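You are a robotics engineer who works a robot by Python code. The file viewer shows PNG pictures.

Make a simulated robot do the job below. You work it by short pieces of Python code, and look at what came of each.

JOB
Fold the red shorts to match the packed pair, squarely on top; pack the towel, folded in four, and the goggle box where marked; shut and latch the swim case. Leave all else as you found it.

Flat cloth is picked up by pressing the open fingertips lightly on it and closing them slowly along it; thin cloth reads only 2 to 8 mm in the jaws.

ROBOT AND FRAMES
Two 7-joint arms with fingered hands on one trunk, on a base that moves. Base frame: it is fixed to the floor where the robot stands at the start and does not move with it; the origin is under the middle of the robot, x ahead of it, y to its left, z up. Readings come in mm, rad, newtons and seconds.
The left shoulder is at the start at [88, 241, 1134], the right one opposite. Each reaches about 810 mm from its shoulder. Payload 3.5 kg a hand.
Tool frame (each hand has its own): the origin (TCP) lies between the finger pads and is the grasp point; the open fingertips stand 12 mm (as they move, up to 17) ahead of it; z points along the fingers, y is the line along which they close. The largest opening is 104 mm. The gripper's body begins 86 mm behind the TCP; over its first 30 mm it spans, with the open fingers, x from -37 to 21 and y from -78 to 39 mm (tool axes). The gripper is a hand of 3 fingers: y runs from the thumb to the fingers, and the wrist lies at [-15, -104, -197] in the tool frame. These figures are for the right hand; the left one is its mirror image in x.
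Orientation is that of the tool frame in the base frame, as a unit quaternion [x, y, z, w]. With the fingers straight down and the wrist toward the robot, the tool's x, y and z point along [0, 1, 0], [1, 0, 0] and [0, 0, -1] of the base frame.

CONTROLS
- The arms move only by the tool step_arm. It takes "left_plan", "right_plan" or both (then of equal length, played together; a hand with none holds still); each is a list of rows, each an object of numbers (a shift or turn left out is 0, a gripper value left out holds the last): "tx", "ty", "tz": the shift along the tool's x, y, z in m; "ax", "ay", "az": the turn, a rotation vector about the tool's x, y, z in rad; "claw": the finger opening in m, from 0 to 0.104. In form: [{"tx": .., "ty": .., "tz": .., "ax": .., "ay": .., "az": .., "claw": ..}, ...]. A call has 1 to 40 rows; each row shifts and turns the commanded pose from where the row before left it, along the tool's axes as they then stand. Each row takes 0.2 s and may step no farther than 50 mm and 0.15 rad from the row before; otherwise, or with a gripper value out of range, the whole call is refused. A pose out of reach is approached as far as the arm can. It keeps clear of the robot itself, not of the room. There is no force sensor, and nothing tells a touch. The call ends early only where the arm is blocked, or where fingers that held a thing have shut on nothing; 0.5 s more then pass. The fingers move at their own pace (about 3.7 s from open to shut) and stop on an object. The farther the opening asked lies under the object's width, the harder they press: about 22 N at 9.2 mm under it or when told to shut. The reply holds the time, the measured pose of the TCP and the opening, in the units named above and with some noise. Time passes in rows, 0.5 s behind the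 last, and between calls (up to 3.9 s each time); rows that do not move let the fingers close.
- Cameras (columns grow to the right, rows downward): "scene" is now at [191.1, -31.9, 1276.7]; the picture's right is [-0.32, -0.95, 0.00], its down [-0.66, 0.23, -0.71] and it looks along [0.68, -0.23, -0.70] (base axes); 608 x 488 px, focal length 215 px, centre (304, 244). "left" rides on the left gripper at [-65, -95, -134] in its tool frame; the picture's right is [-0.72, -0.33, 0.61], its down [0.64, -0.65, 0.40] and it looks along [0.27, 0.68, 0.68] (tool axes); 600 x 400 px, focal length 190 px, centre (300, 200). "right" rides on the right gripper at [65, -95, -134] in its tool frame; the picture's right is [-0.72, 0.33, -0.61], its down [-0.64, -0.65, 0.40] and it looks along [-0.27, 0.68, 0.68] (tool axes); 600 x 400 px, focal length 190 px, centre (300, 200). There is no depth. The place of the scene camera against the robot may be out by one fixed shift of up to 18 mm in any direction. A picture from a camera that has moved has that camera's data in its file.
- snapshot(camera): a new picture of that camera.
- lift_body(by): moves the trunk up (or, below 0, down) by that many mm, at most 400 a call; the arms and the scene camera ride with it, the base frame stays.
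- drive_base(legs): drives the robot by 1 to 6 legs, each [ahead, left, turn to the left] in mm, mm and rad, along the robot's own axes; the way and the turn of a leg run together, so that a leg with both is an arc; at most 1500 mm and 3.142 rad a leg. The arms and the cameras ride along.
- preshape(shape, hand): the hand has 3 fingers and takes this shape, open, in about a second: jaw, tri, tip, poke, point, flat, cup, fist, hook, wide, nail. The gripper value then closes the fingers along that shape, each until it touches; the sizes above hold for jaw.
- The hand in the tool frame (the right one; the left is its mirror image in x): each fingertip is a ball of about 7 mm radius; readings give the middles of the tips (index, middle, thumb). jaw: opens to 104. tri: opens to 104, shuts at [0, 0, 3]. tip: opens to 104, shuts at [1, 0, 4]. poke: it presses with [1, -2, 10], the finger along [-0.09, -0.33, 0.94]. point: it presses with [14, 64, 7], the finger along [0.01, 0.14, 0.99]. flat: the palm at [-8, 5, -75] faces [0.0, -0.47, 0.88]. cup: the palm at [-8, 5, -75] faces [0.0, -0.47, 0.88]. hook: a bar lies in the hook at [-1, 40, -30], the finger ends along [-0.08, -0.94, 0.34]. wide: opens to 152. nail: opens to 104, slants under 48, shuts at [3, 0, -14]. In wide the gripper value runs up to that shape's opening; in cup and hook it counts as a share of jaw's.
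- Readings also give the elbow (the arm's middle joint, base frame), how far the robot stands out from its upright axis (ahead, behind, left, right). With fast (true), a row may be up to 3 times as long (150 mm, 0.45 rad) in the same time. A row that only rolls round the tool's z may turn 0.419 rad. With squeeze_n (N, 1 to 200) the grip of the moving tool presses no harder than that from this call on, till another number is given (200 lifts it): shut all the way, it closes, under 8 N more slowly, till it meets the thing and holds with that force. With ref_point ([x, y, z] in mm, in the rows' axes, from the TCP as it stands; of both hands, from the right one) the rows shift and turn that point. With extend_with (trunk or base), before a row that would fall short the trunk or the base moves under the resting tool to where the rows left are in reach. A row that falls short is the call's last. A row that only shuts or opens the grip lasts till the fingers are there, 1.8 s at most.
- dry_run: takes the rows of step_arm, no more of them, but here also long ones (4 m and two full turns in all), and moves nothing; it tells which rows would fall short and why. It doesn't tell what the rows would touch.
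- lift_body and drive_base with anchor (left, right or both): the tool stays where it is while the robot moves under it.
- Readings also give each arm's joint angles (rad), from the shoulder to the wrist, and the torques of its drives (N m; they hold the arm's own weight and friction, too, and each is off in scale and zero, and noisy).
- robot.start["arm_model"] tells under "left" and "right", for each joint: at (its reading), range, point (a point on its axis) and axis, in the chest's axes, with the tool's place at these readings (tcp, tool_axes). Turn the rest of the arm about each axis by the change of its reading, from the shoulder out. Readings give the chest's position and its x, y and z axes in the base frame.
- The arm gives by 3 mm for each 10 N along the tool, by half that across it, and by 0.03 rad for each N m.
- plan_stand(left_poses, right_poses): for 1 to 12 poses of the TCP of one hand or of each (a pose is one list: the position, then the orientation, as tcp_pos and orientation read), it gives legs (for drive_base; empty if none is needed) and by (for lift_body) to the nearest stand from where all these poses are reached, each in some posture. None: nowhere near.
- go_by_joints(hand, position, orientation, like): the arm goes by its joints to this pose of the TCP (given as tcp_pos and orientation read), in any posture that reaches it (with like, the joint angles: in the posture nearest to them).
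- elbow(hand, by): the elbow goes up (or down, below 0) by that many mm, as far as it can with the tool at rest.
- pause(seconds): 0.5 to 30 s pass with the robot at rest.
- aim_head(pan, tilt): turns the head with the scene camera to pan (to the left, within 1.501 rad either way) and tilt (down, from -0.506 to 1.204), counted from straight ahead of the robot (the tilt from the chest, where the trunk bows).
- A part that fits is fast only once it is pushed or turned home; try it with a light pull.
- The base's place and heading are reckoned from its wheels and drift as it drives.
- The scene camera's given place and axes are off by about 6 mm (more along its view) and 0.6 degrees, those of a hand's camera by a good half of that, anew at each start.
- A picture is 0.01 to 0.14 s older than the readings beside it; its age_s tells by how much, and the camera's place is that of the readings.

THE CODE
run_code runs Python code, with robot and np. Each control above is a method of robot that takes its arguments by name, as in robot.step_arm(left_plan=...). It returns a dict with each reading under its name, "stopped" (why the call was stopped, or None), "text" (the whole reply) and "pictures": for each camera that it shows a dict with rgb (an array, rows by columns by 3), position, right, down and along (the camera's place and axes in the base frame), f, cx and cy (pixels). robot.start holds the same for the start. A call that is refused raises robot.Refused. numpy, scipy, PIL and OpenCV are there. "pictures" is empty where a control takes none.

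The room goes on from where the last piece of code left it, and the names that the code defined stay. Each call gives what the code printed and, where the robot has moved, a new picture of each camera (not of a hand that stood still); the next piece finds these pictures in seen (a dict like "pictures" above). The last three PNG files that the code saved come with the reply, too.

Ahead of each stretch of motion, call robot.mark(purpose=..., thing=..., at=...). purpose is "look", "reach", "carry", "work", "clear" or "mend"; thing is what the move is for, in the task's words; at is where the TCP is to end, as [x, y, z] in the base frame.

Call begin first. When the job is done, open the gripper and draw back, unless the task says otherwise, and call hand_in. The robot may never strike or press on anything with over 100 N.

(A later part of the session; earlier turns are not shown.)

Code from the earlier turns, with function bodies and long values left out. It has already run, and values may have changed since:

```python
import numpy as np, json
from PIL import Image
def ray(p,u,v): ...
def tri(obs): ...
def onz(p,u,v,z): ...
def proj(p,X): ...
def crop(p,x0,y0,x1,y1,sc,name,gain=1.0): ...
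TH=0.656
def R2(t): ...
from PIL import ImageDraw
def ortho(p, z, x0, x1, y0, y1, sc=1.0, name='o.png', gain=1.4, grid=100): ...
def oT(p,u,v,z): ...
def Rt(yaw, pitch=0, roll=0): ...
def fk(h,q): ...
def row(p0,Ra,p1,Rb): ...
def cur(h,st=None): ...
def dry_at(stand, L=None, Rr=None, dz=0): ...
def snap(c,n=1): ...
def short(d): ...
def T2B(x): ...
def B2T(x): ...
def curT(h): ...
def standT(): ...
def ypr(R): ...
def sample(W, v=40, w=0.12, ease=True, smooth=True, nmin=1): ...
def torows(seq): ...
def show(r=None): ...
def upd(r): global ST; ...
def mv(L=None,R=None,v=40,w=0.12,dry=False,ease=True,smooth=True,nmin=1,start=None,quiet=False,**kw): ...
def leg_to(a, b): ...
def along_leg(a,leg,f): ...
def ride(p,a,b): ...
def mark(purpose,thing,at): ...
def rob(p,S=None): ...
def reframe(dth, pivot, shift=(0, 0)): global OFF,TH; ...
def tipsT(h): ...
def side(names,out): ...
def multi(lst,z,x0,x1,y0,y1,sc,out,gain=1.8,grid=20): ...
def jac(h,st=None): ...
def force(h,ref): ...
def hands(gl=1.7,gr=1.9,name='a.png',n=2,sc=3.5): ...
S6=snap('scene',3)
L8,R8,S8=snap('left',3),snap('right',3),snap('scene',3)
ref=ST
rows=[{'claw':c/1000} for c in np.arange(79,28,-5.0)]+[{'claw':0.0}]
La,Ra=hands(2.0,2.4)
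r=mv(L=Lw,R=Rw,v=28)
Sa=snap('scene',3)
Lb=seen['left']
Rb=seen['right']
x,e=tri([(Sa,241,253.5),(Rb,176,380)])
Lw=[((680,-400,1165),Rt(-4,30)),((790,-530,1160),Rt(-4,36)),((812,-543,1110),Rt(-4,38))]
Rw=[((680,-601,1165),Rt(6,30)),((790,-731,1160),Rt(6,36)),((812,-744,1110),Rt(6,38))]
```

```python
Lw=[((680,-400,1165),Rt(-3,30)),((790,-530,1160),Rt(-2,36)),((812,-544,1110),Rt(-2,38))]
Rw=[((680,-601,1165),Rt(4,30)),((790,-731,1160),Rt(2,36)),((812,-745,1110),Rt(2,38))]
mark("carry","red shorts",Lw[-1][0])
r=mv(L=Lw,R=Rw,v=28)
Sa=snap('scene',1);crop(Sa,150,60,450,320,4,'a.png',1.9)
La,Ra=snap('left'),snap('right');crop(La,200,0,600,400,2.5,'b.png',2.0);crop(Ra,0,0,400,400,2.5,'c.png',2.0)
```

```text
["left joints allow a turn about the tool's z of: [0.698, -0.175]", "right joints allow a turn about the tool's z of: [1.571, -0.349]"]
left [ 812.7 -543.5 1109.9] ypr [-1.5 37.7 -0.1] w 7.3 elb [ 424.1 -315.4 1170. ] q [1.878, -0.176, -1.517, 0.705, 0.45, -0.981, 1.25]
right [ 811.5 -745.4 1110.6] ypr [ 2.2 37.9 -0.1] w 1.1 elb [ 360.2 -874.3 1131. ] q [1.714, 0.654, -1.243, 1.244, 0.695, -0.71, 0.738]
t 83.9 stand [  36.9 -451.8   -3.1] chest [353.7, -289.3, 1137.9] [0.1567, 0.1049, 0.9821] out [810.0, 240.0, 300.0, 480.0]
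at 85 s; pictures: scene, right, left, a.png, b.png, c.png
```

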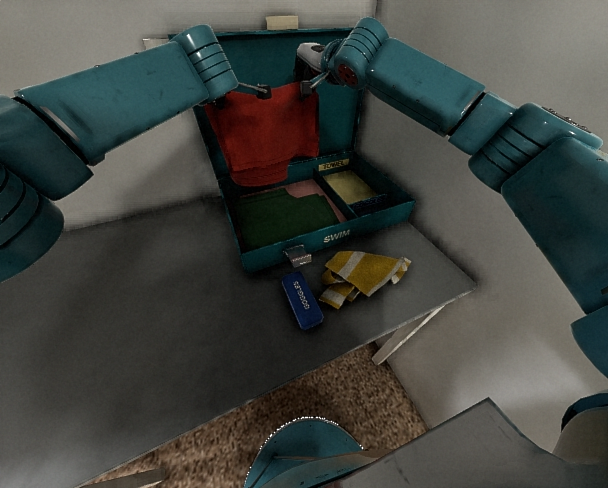

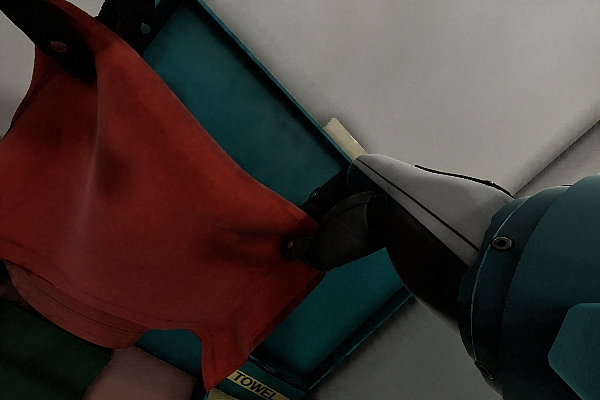

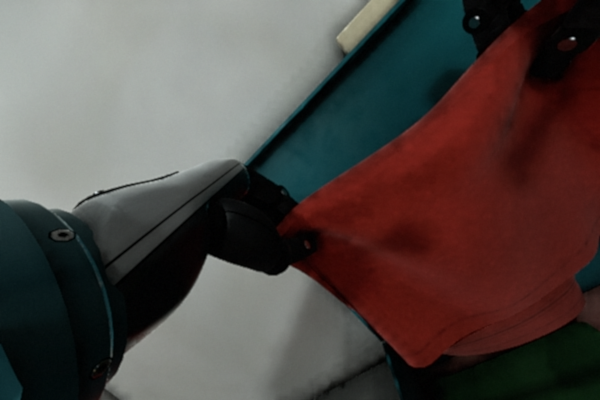

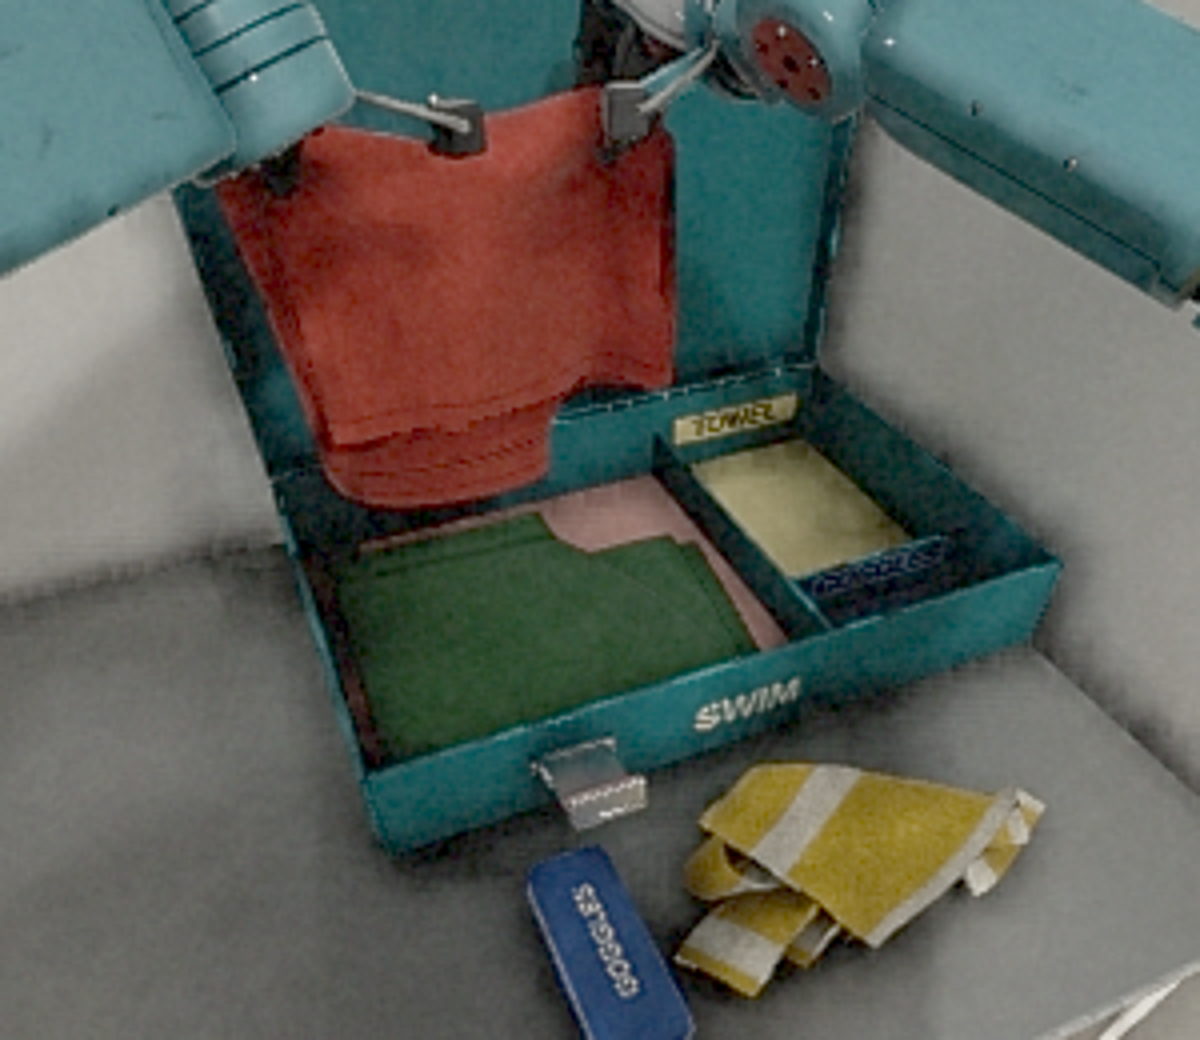

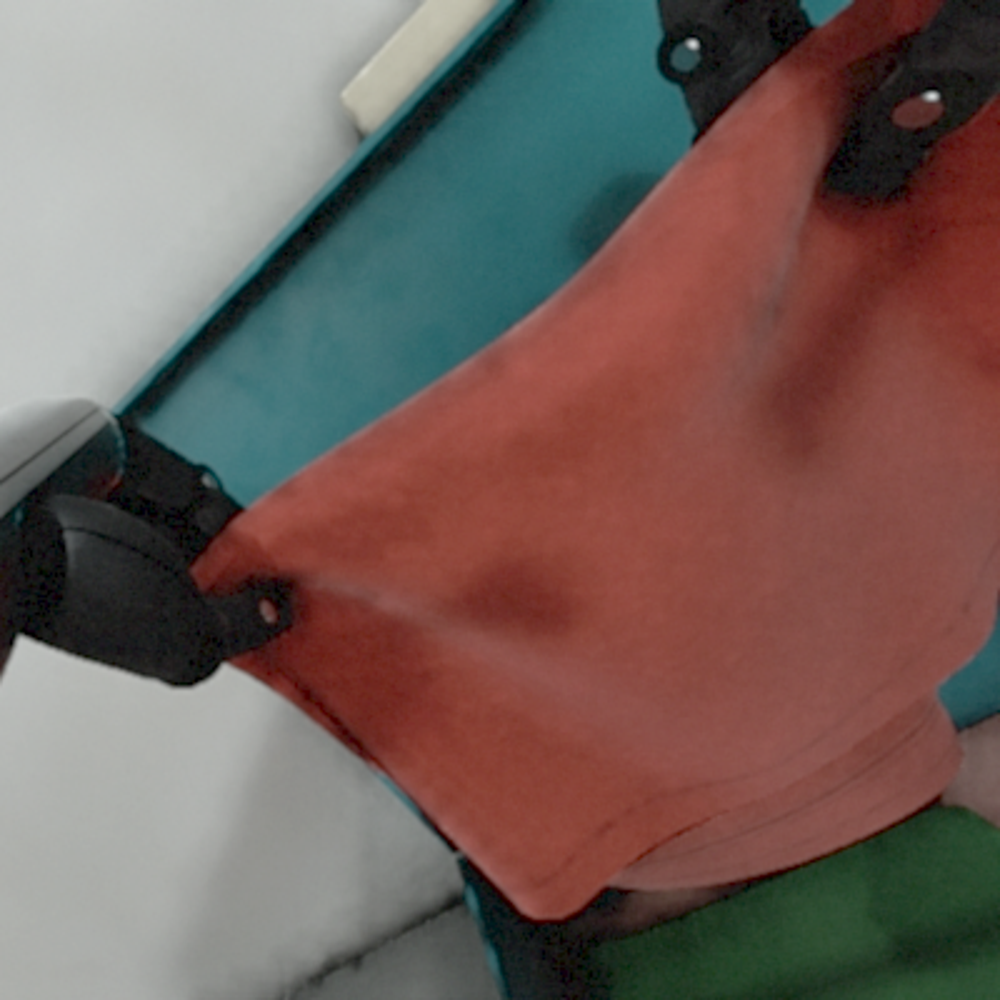

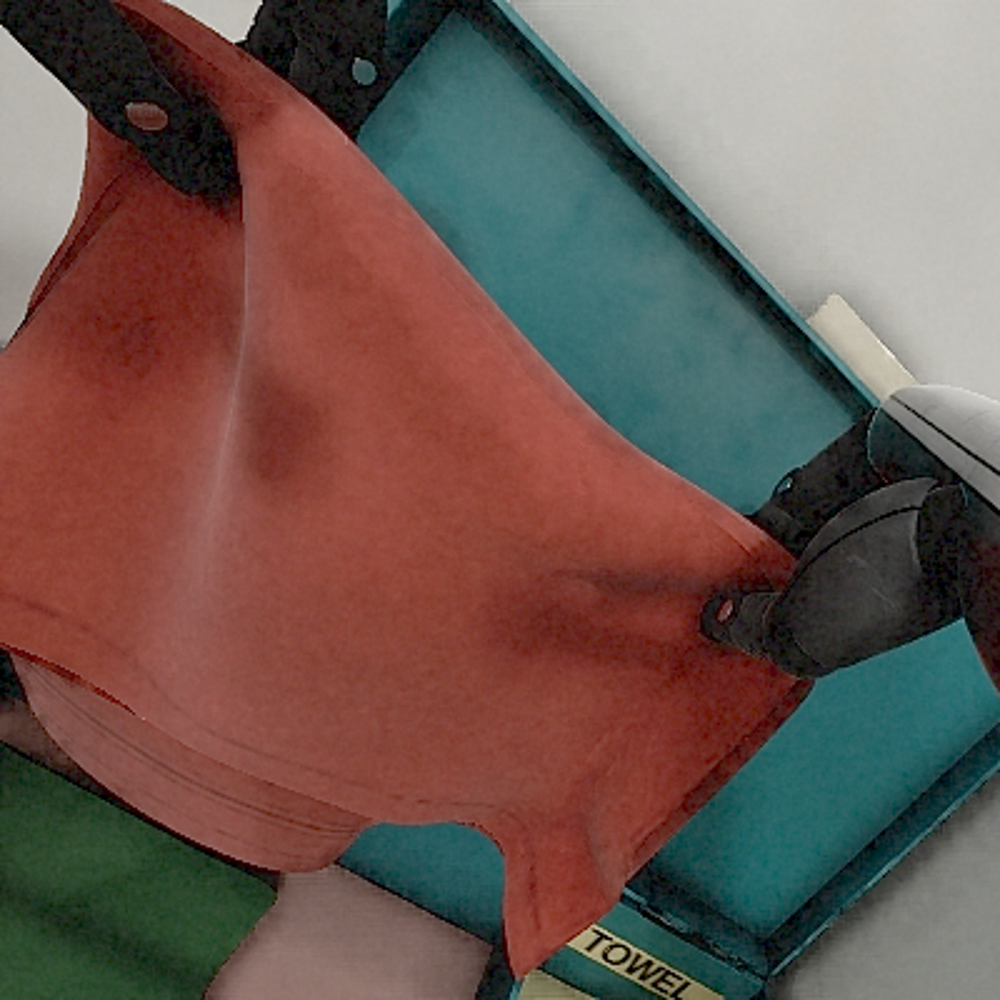

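```python
for n,o in dict(waistR=[(Sa,286.3,178),(La,582,310),(Ra,126,347)],hemO=[(Sa,317.5,156.3),(Ra,207,390)],hemI=[(Sa,233.3,171.3),(La,416,367)],waistL=[(Sa,233.8,181.3),(Ra,14,286)],greenW=[(Sa,285,188.3),(La,580,322),(Ra,110,350)]).items():
    x,e=tri(o);print(n,B2T(x),e)
```

```text
waistR [ 841.6 -697.2  865.8] [2.7 8.2 6.8]
hemO [ 785.2 -780.6  954.2] [1.2 1.2]
hemI [ 797.7 -534.6  952. ] [5. 5.]
waistL [ 870.  -548.2  862.5] [25.9 25.9]
greenW [ 861.3 -693.2  817.1] [1.9 4.2 5.2]
at 85 s; pictures: none, as the robot has not moved
```

```python
def both(path,yl,yr,yawl=-2,yawr=2):
    return [((x,yl,z),Rt(yawl,p)) for x,z,p in path],[((x,yr,z),Rt(yawr,p)) for x,z,p in path]
Lw,Rw=both([(820,1066,38),(803,1022,38),(765,972,37),(722,932,35)],-545,-746,-1,0)
mv(L=Lw,R=Rw,v=22,dry=True)
mark("carry","red shorts",(655,-545,880))
r=mv(L=Lw,R=Rw,v=22)
Sa=snap('scene',1);crop(Sa,150,60,450,320,4,'a.png',1.9)
La,Ra=snap('left'),snap('right');crop(La,200,0,600,400,2.5,'b.png',2.0);crop(Ra,0,0,400,400,2.5,'c.png',2.0)
```

```text
12 rows: every row is in reach
["left joints allow a turn about the tool's z of: [1.222, -0.873]", "right joints allow a turn about the tool's z of: [2.967, -0.698]"]
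left [ 723.  -544.8  932.3] ypr [-1.1 35.5  0.2] w 7.3 elb [ 432.5 -264.2 1069. ] q [1.553, -0.005, -1.625, 1.262, 0.103, -1.299, 1.602]
right [ 723.  -745.2  931.7] ypr [-0.3 35.4  0.3] w 0.9 elb [ 293.9 -920.8 1034. ] q [1.236, 0.862, -1.171, 1.698, 0.147, -0.773, 1.203]
t 87.6 stand [  37.  -451.7   -3.1] chest [354.1, -289.0, 1136.5] [0.1578, 0.1056, 0.9818] out [720.0, 240.0, 290.0, 530.0]
at 88 s; pictures: scene, right, left, a.png, b.png, c.png
```

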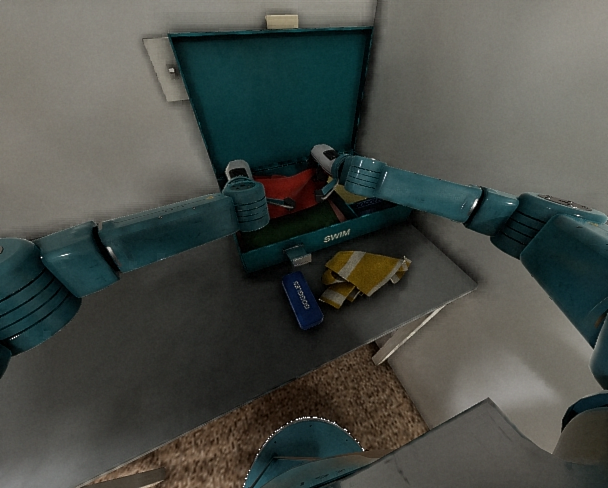

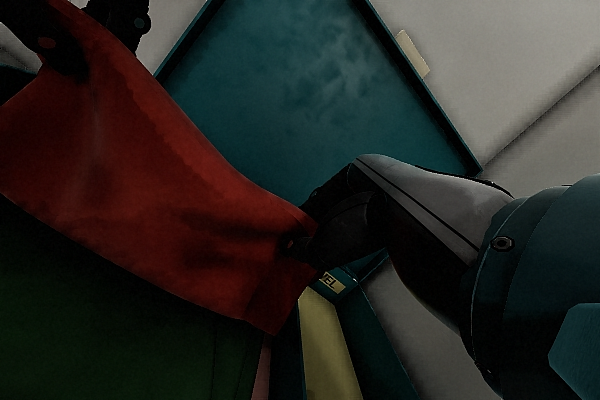

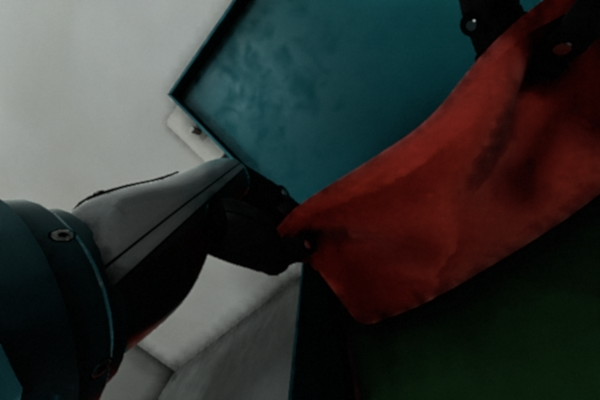

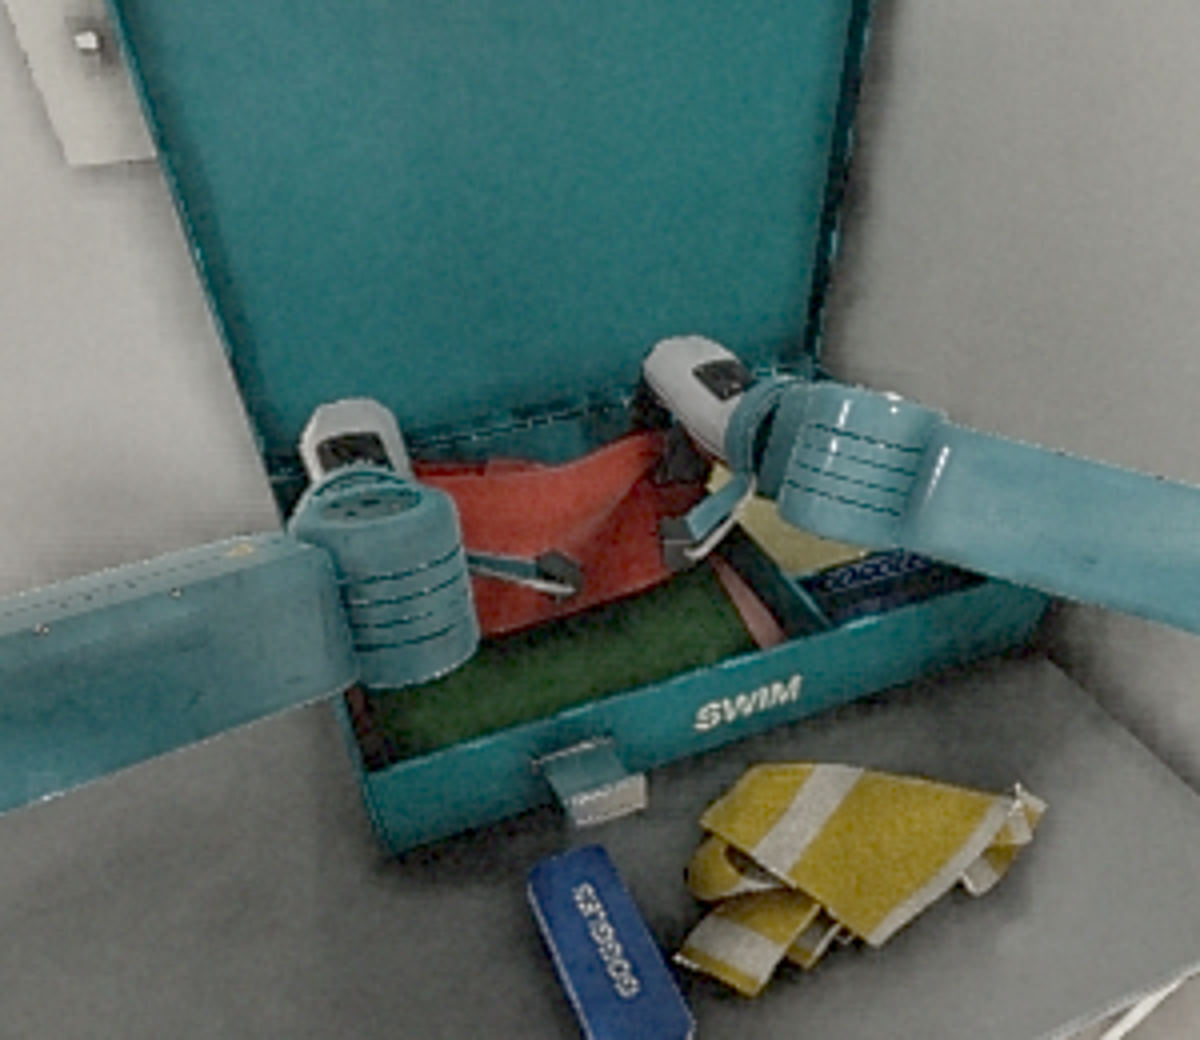

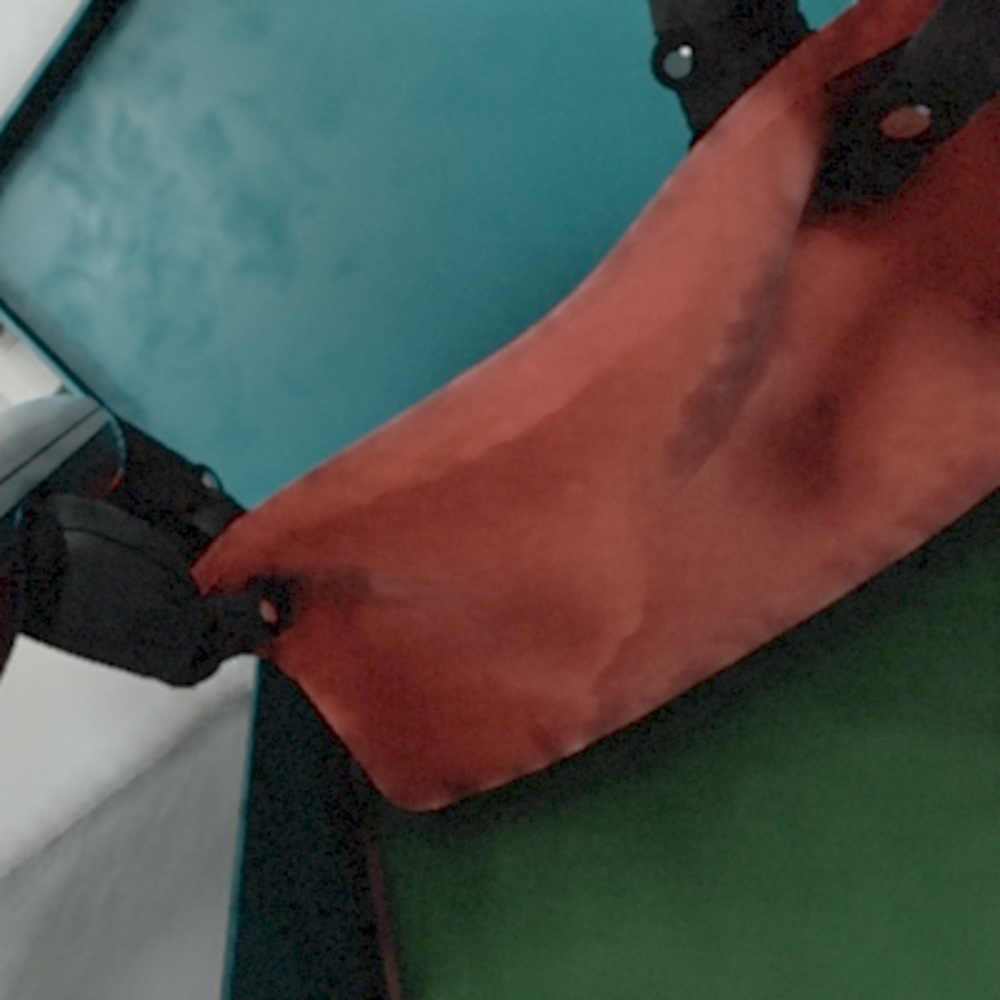

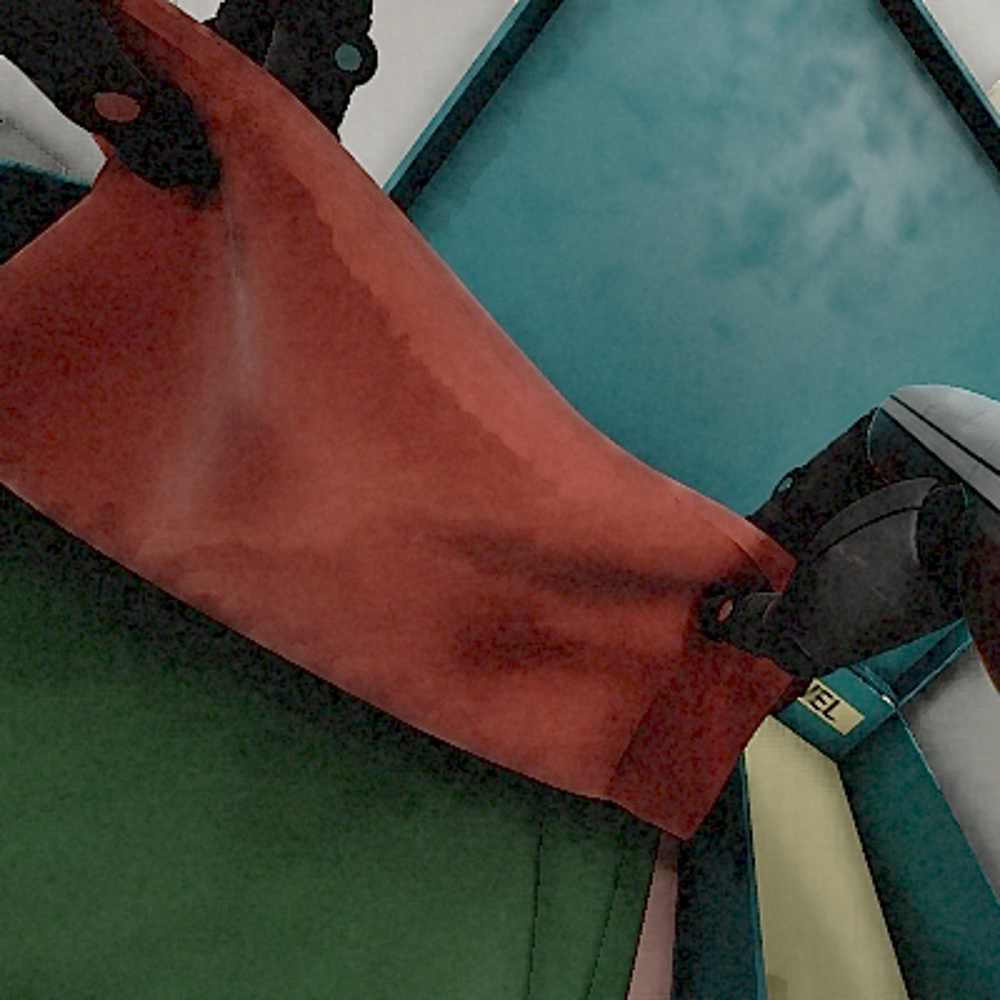

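```python
r=upd(robot.elbow(hand='right',by=-85));show()
```

```text
left [ 723.1 -544.9  932.8] ypr [-1.2 35.4  0.2] w 7.3 elb [ 431.9 -265.  1070. ] q [1.553, -0.005, -1.625, 1.26, 0.105, -1.297, 1.6]
right [ 723.1 -744.9  932.2] ypr [-0.2 35.3  0.4] w 0.7 elb [ 281.4 -877.6  956. ] q [0.881, 0.649, -0.602, 1.695, 0.202, -0.836, 0.705]
t 88.9 stand [  36.9 -451.8   -3.1] chest [353.8, -289.1, 1137.2] [0.1572, 0.1053, 0.9819] out [720.0, 240.0, 290.0, 490.0]
at 89 s; pictures: scene
```

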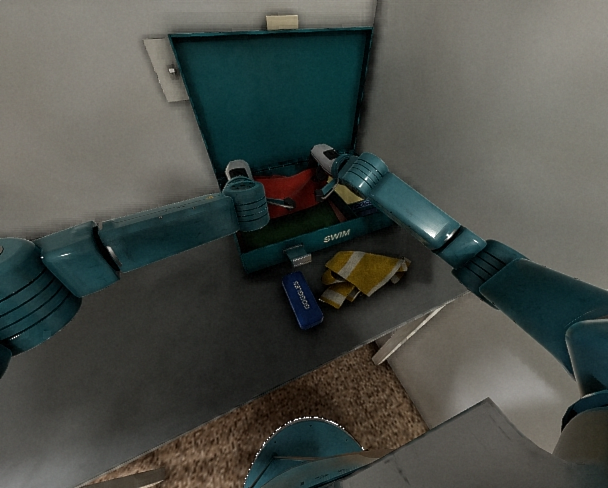

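```python
Lw,Rw=both([(690,903,33),(660,878,31)],-545,-746,-1,0)
mv(L=Lw,R=Rw,v=20,dry=True)
r=mv(L=Lw,R=Rw,v=20)
Sa=snap('scene',3);crop(Sa,200,120,420,300,5.5,'a.png',2.0)
La,Ra=snap('left',2),snap('right',2);multi([Sa,La,Ra],825,540,930,-860,-460,1.2,'b.png',2.2,50)
```

```text
6 rows: every row is in reach
["left joints allow a turn about the tool's z of: [1.571, -1.047]", "right joints allow a turn about the tool's z of: [3.665, -0.698]"]
left [ 660.  -544.9  877.7] ypr [-1.  31.  -0.2] w 7.0 elb [ 425.9 -253.  1040. ] q [1.457, 0.03, -1.672, 1.452, 0.082, -1.447, 1.676]
right [ 659.6 -746.1  877.7] ypr [ 0.  31.1 -0.5] w 0.7 elb [ 230.6 -896.9  936. ] q [0.663, 0.737, -0.567, 1.89, 0.136, -0.883, 0.785]
t 90.6 stand [  36.9 -451.8   -3.1] chest [353.9, -289.2, 1136.9] [0.1574, 0.1053, 0.9819] out [660.0, 240.0, 300.0, 510.0]
at 91 s; pictures: scene, right, left, a.png, b.png
```

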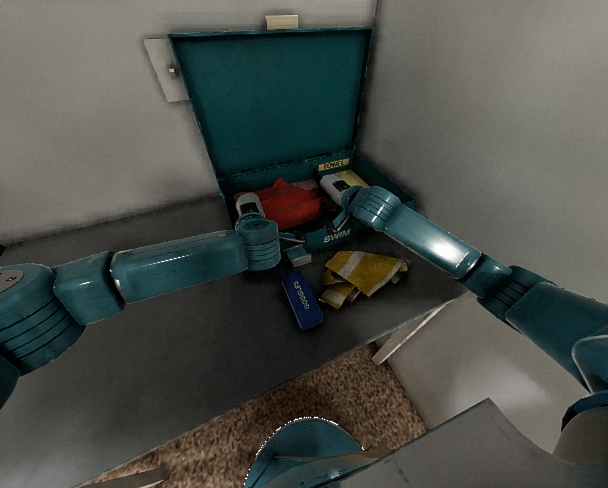

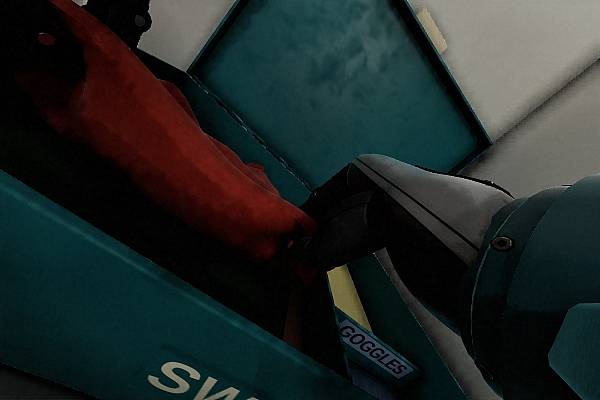

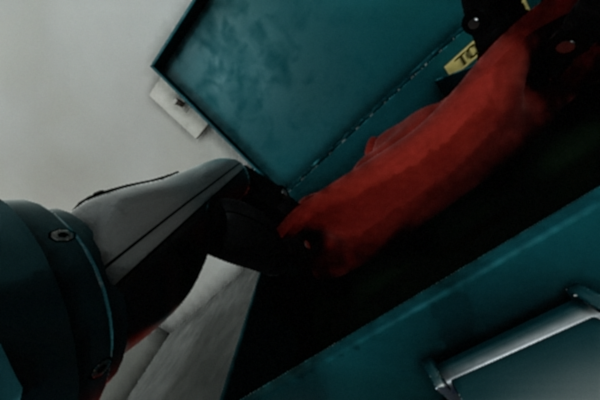

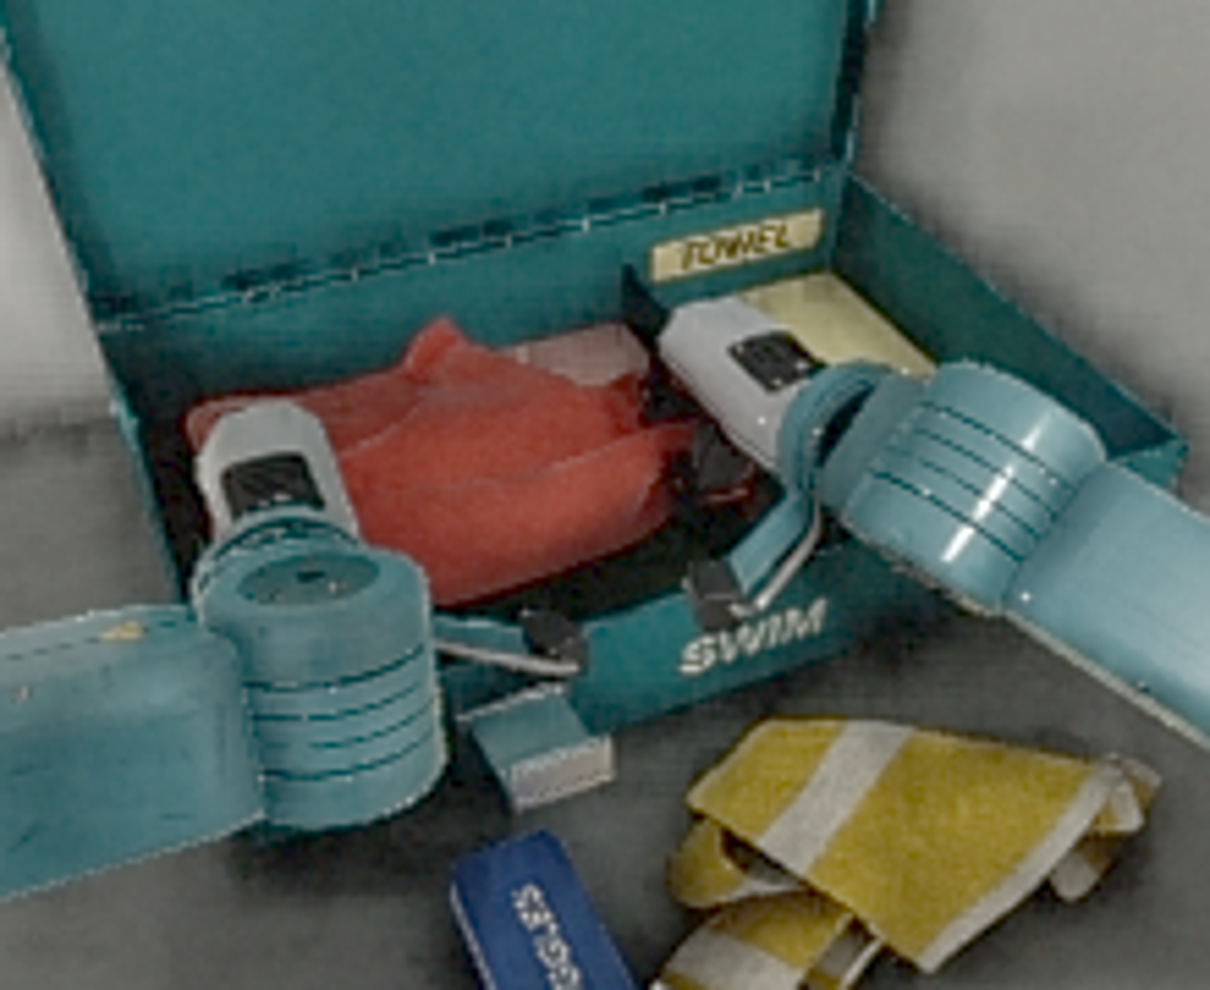

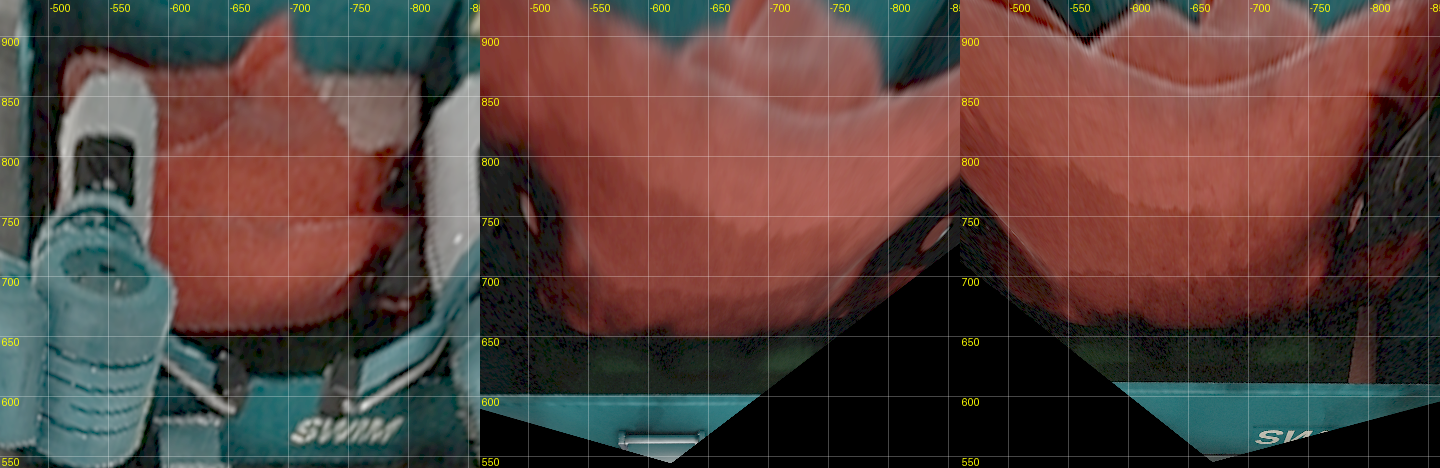

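```python
crop(S6,110,50,250,170,8,'a.png',2.4)
pp=T2B([378.3,-188.6,1093.7]);RR=R2(TH)@Rt(-6.2,0,21.7)
def ontool(p,u,v,pp,RR,x0=0):
    o,d=ray(p,u,v);o=RR.T@(o-pp);d=RR.T@d;return o+d*(x0-o[0])/d[0]
im=Image.open('a.png');d=ImageDraw.Draw(im,'RGBA')
for y in range(-100,61,20):
    q=(proj(S6,[pp+RR@[0,y,-140],pp+RR@[0,y,20]])-[110,50])*8;d.line([tuple(q[0]),tuple(q[1])],fill=(255,255,0,120));d.text(tuple(q[1]),f'y{y}',fill=(255,255,0))
for z in range(-140,21,20):
    q=(proj(S6,[pp+RR@[0,-100,z],pp+RR@[0,60,z]])-[110,50])*8;d.line([tuple(q[0]),tuple(q[1])],fill=(255,255,0,120));d.text(tuple(q[1]),f'z{z}',fill=(255,255,0))
im.save('a.png')
```

```text
at 91 s; pictures: a.png
```

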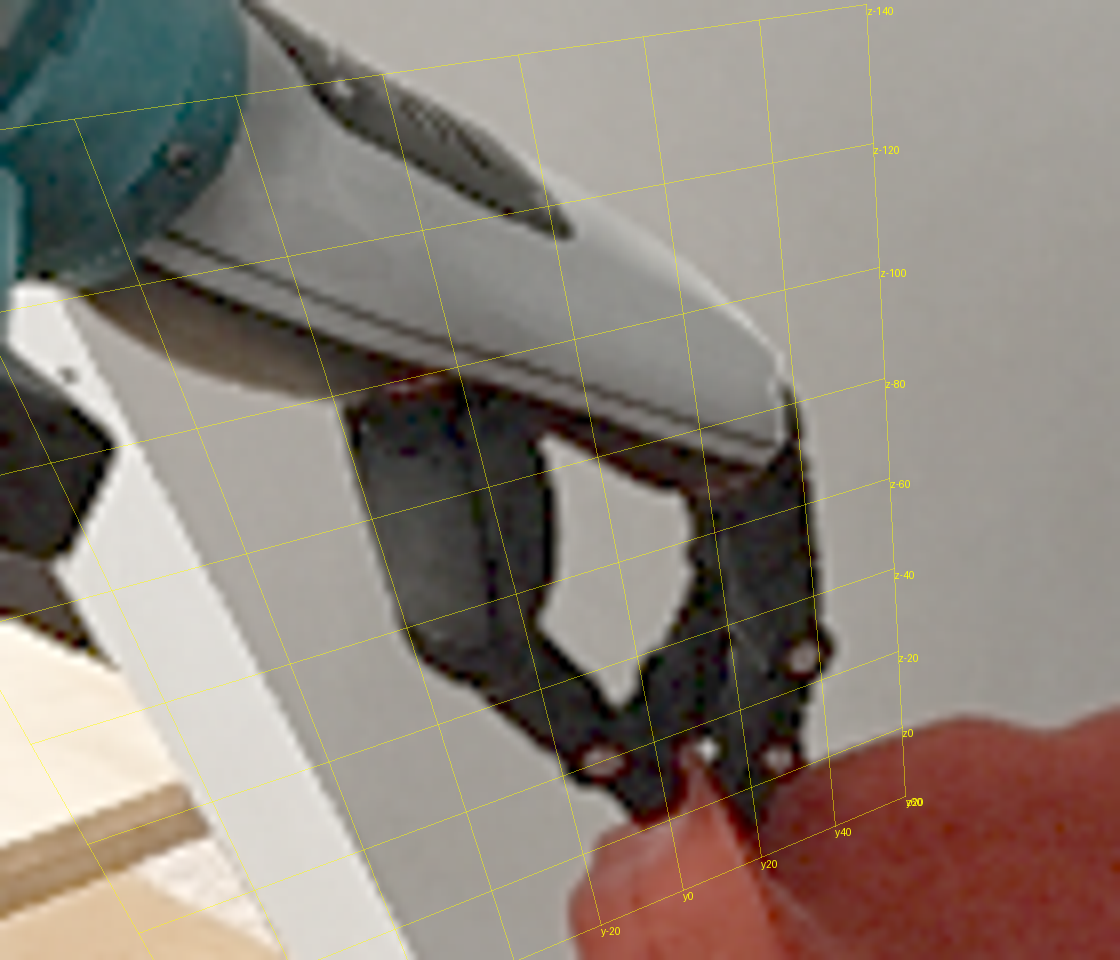

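```python
Lw,Rw=both([(636,868,26)],-544,-745,-1,0)
mv(L=Lw,R=Rw,v=12,dry=True)
r=mv(L=Lw,R=Rw,v=12)
Sa=snap('scene',3);crop(Sa,200,120,420,300,5.5,'a.png',2.0)
La,Ra=snap('left',2),snap('right',2);multi([Sa,La,Ra],825,540,930,-860,-460,1.2,'b.png',2.2,50)
```

```text
4 rows: every row is in reach
["left joints allow a turn about the tool's z of: [1.396, -1.047]", "right joints allow a turn about the tool's z of: [2.094, -3.84]"]
left [ 636.  -543.7  868.6] ypr [-1.3 26.   0.3] w 6.8 elb [ 425.6 -250.2 1040. ] q [1.456, 0.042, -1.658, 1.517, 0.164, -1.497, 1.655]
right [ 636.3 -745.6  867.5] ypr [-0.1 25.9 -0.1] w 0.4 elb [ 224.  -905.7  941. ] q [0.649, 0.777, -0.571, 1.951, 0.218, -0.972, 0.775]
t 91.8 stand [  36.9 -451.8   -3.1] chest [353.8, -289.2, 1137.1] [0.1573, 0.1053, 0.9819] out [640.0, 240.0, 300.0, 520.0]
at 92 s; pictures: scene, right, left, a.png, b.png
```

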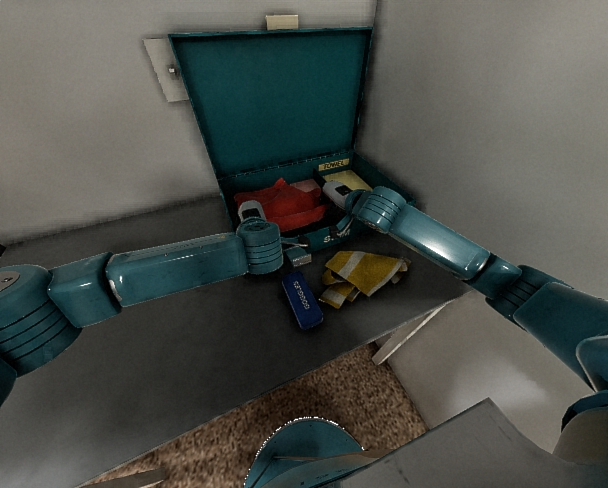

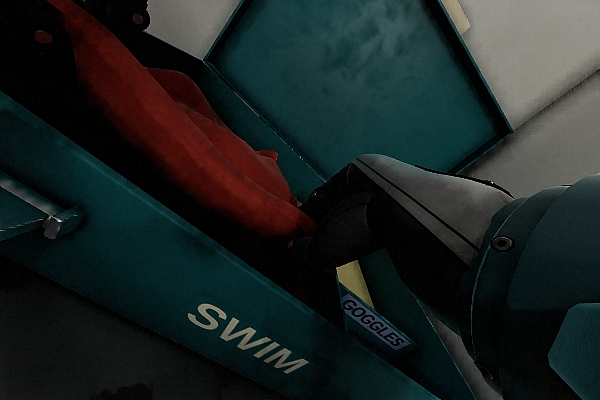

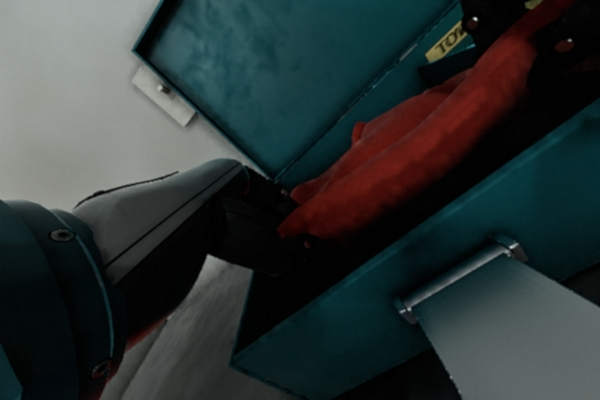

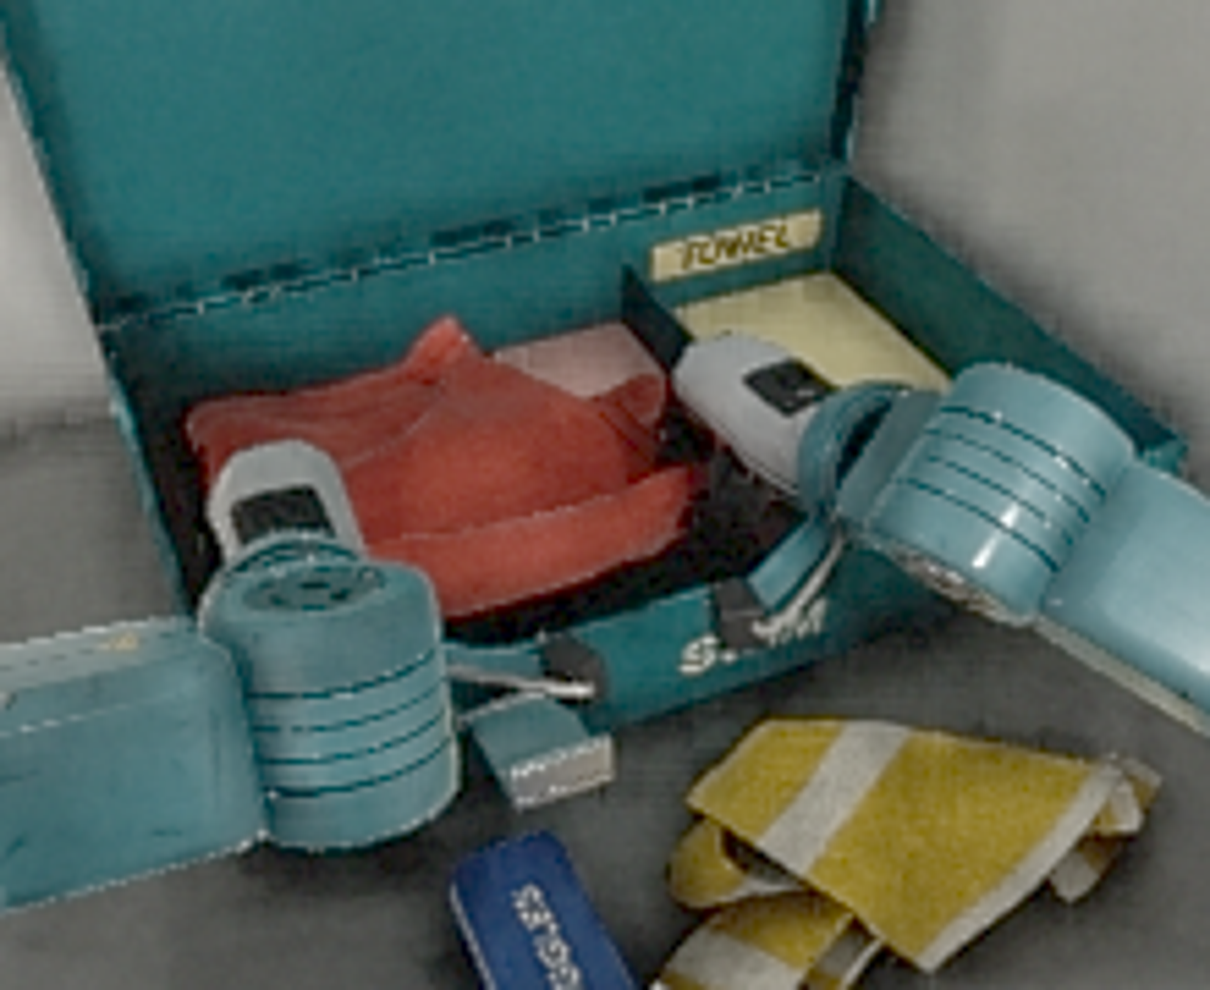

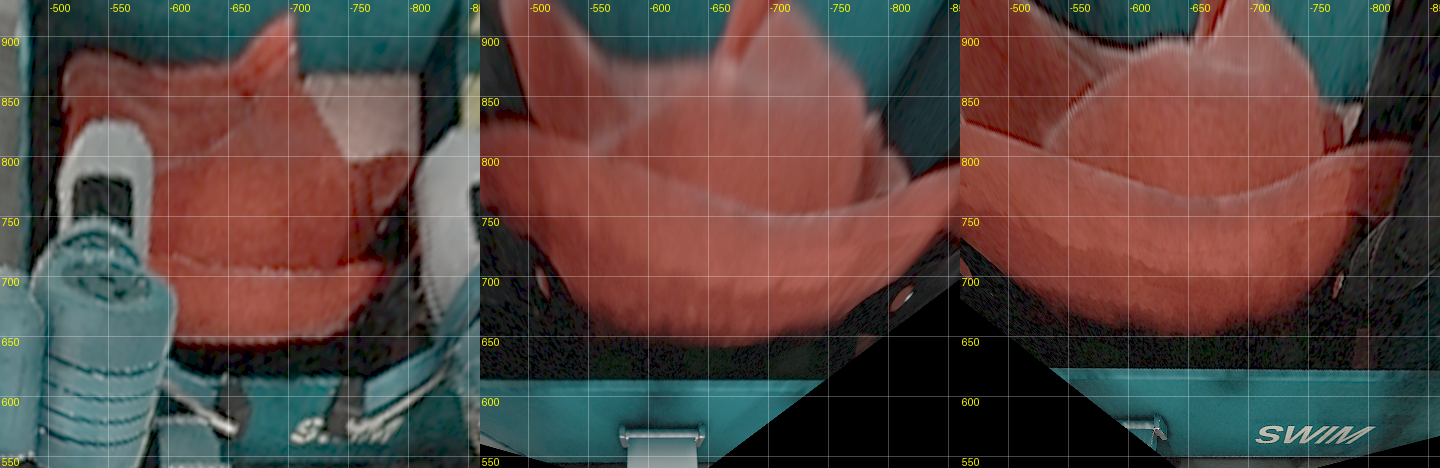

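```python
mark("clear","red shorts",(590,-540,975))
rows=[{'claw':0.03}]
r=upd(robot.step_arm(left_plan=rows,right_plan=rows))
Lw=[((625,-544,890),Rt(-1,22),40),((598,-540,930),Rt(-1,12),50),((570,-520,985),Rt(-1,5),60)]
Rw=[((625,-745,890),Rt(0,22),40),((598,-741,930),Rt(0,12),50),((570,-721,985),Rt(0,5),60)]
mv(L=Lw,R=Rw,v=25,dry=True)
r=mv(L=Lw[:2],R=Rw[:2],v=22)
Sa=snap('scene',3);crop(Sa,200,120,420,300,5.5,'a.png',2.0)
La,Ra=snap('left',2),snap('right',2);multi([Sa,La,Ra],828,540,930,-860,-460,1.2,'b.png',2.2,50)
```

```text
8 rows: every row is in reach
["left joints allow a turn about the tool's z of: [2.443, -1.222]", "right joints allow a turn about the tool's z of: [0.873, -3.491]"]
left [ 597.8 -540.   930.1] ypr [-0.8 11.8 -0.2] w 48.0 elb [ 436.2 -244.5 1075. ] q [1.559, 0.063, -1.452, 1.635, 0.517, -1.658, 1.496]
right [ 597.6 -741.   930.3] ypr [ 0.1 11.9 -0.1] w 48.6 elb [ 259.2 -917.2  981. ] q [0.887, 0.819, -0.555, 2.065, 0.597, -1.408, 0.689]
t 94.7 stand [  36.9 -451.8   -3.1] chest [354.1, -288.9, 1136.3] [0.158, 0.1058, 0.9818] out [630.0, 240.0, 300.0, 530.0]
at 95 s; pictures: scene, right, left, a.png, b.png
```

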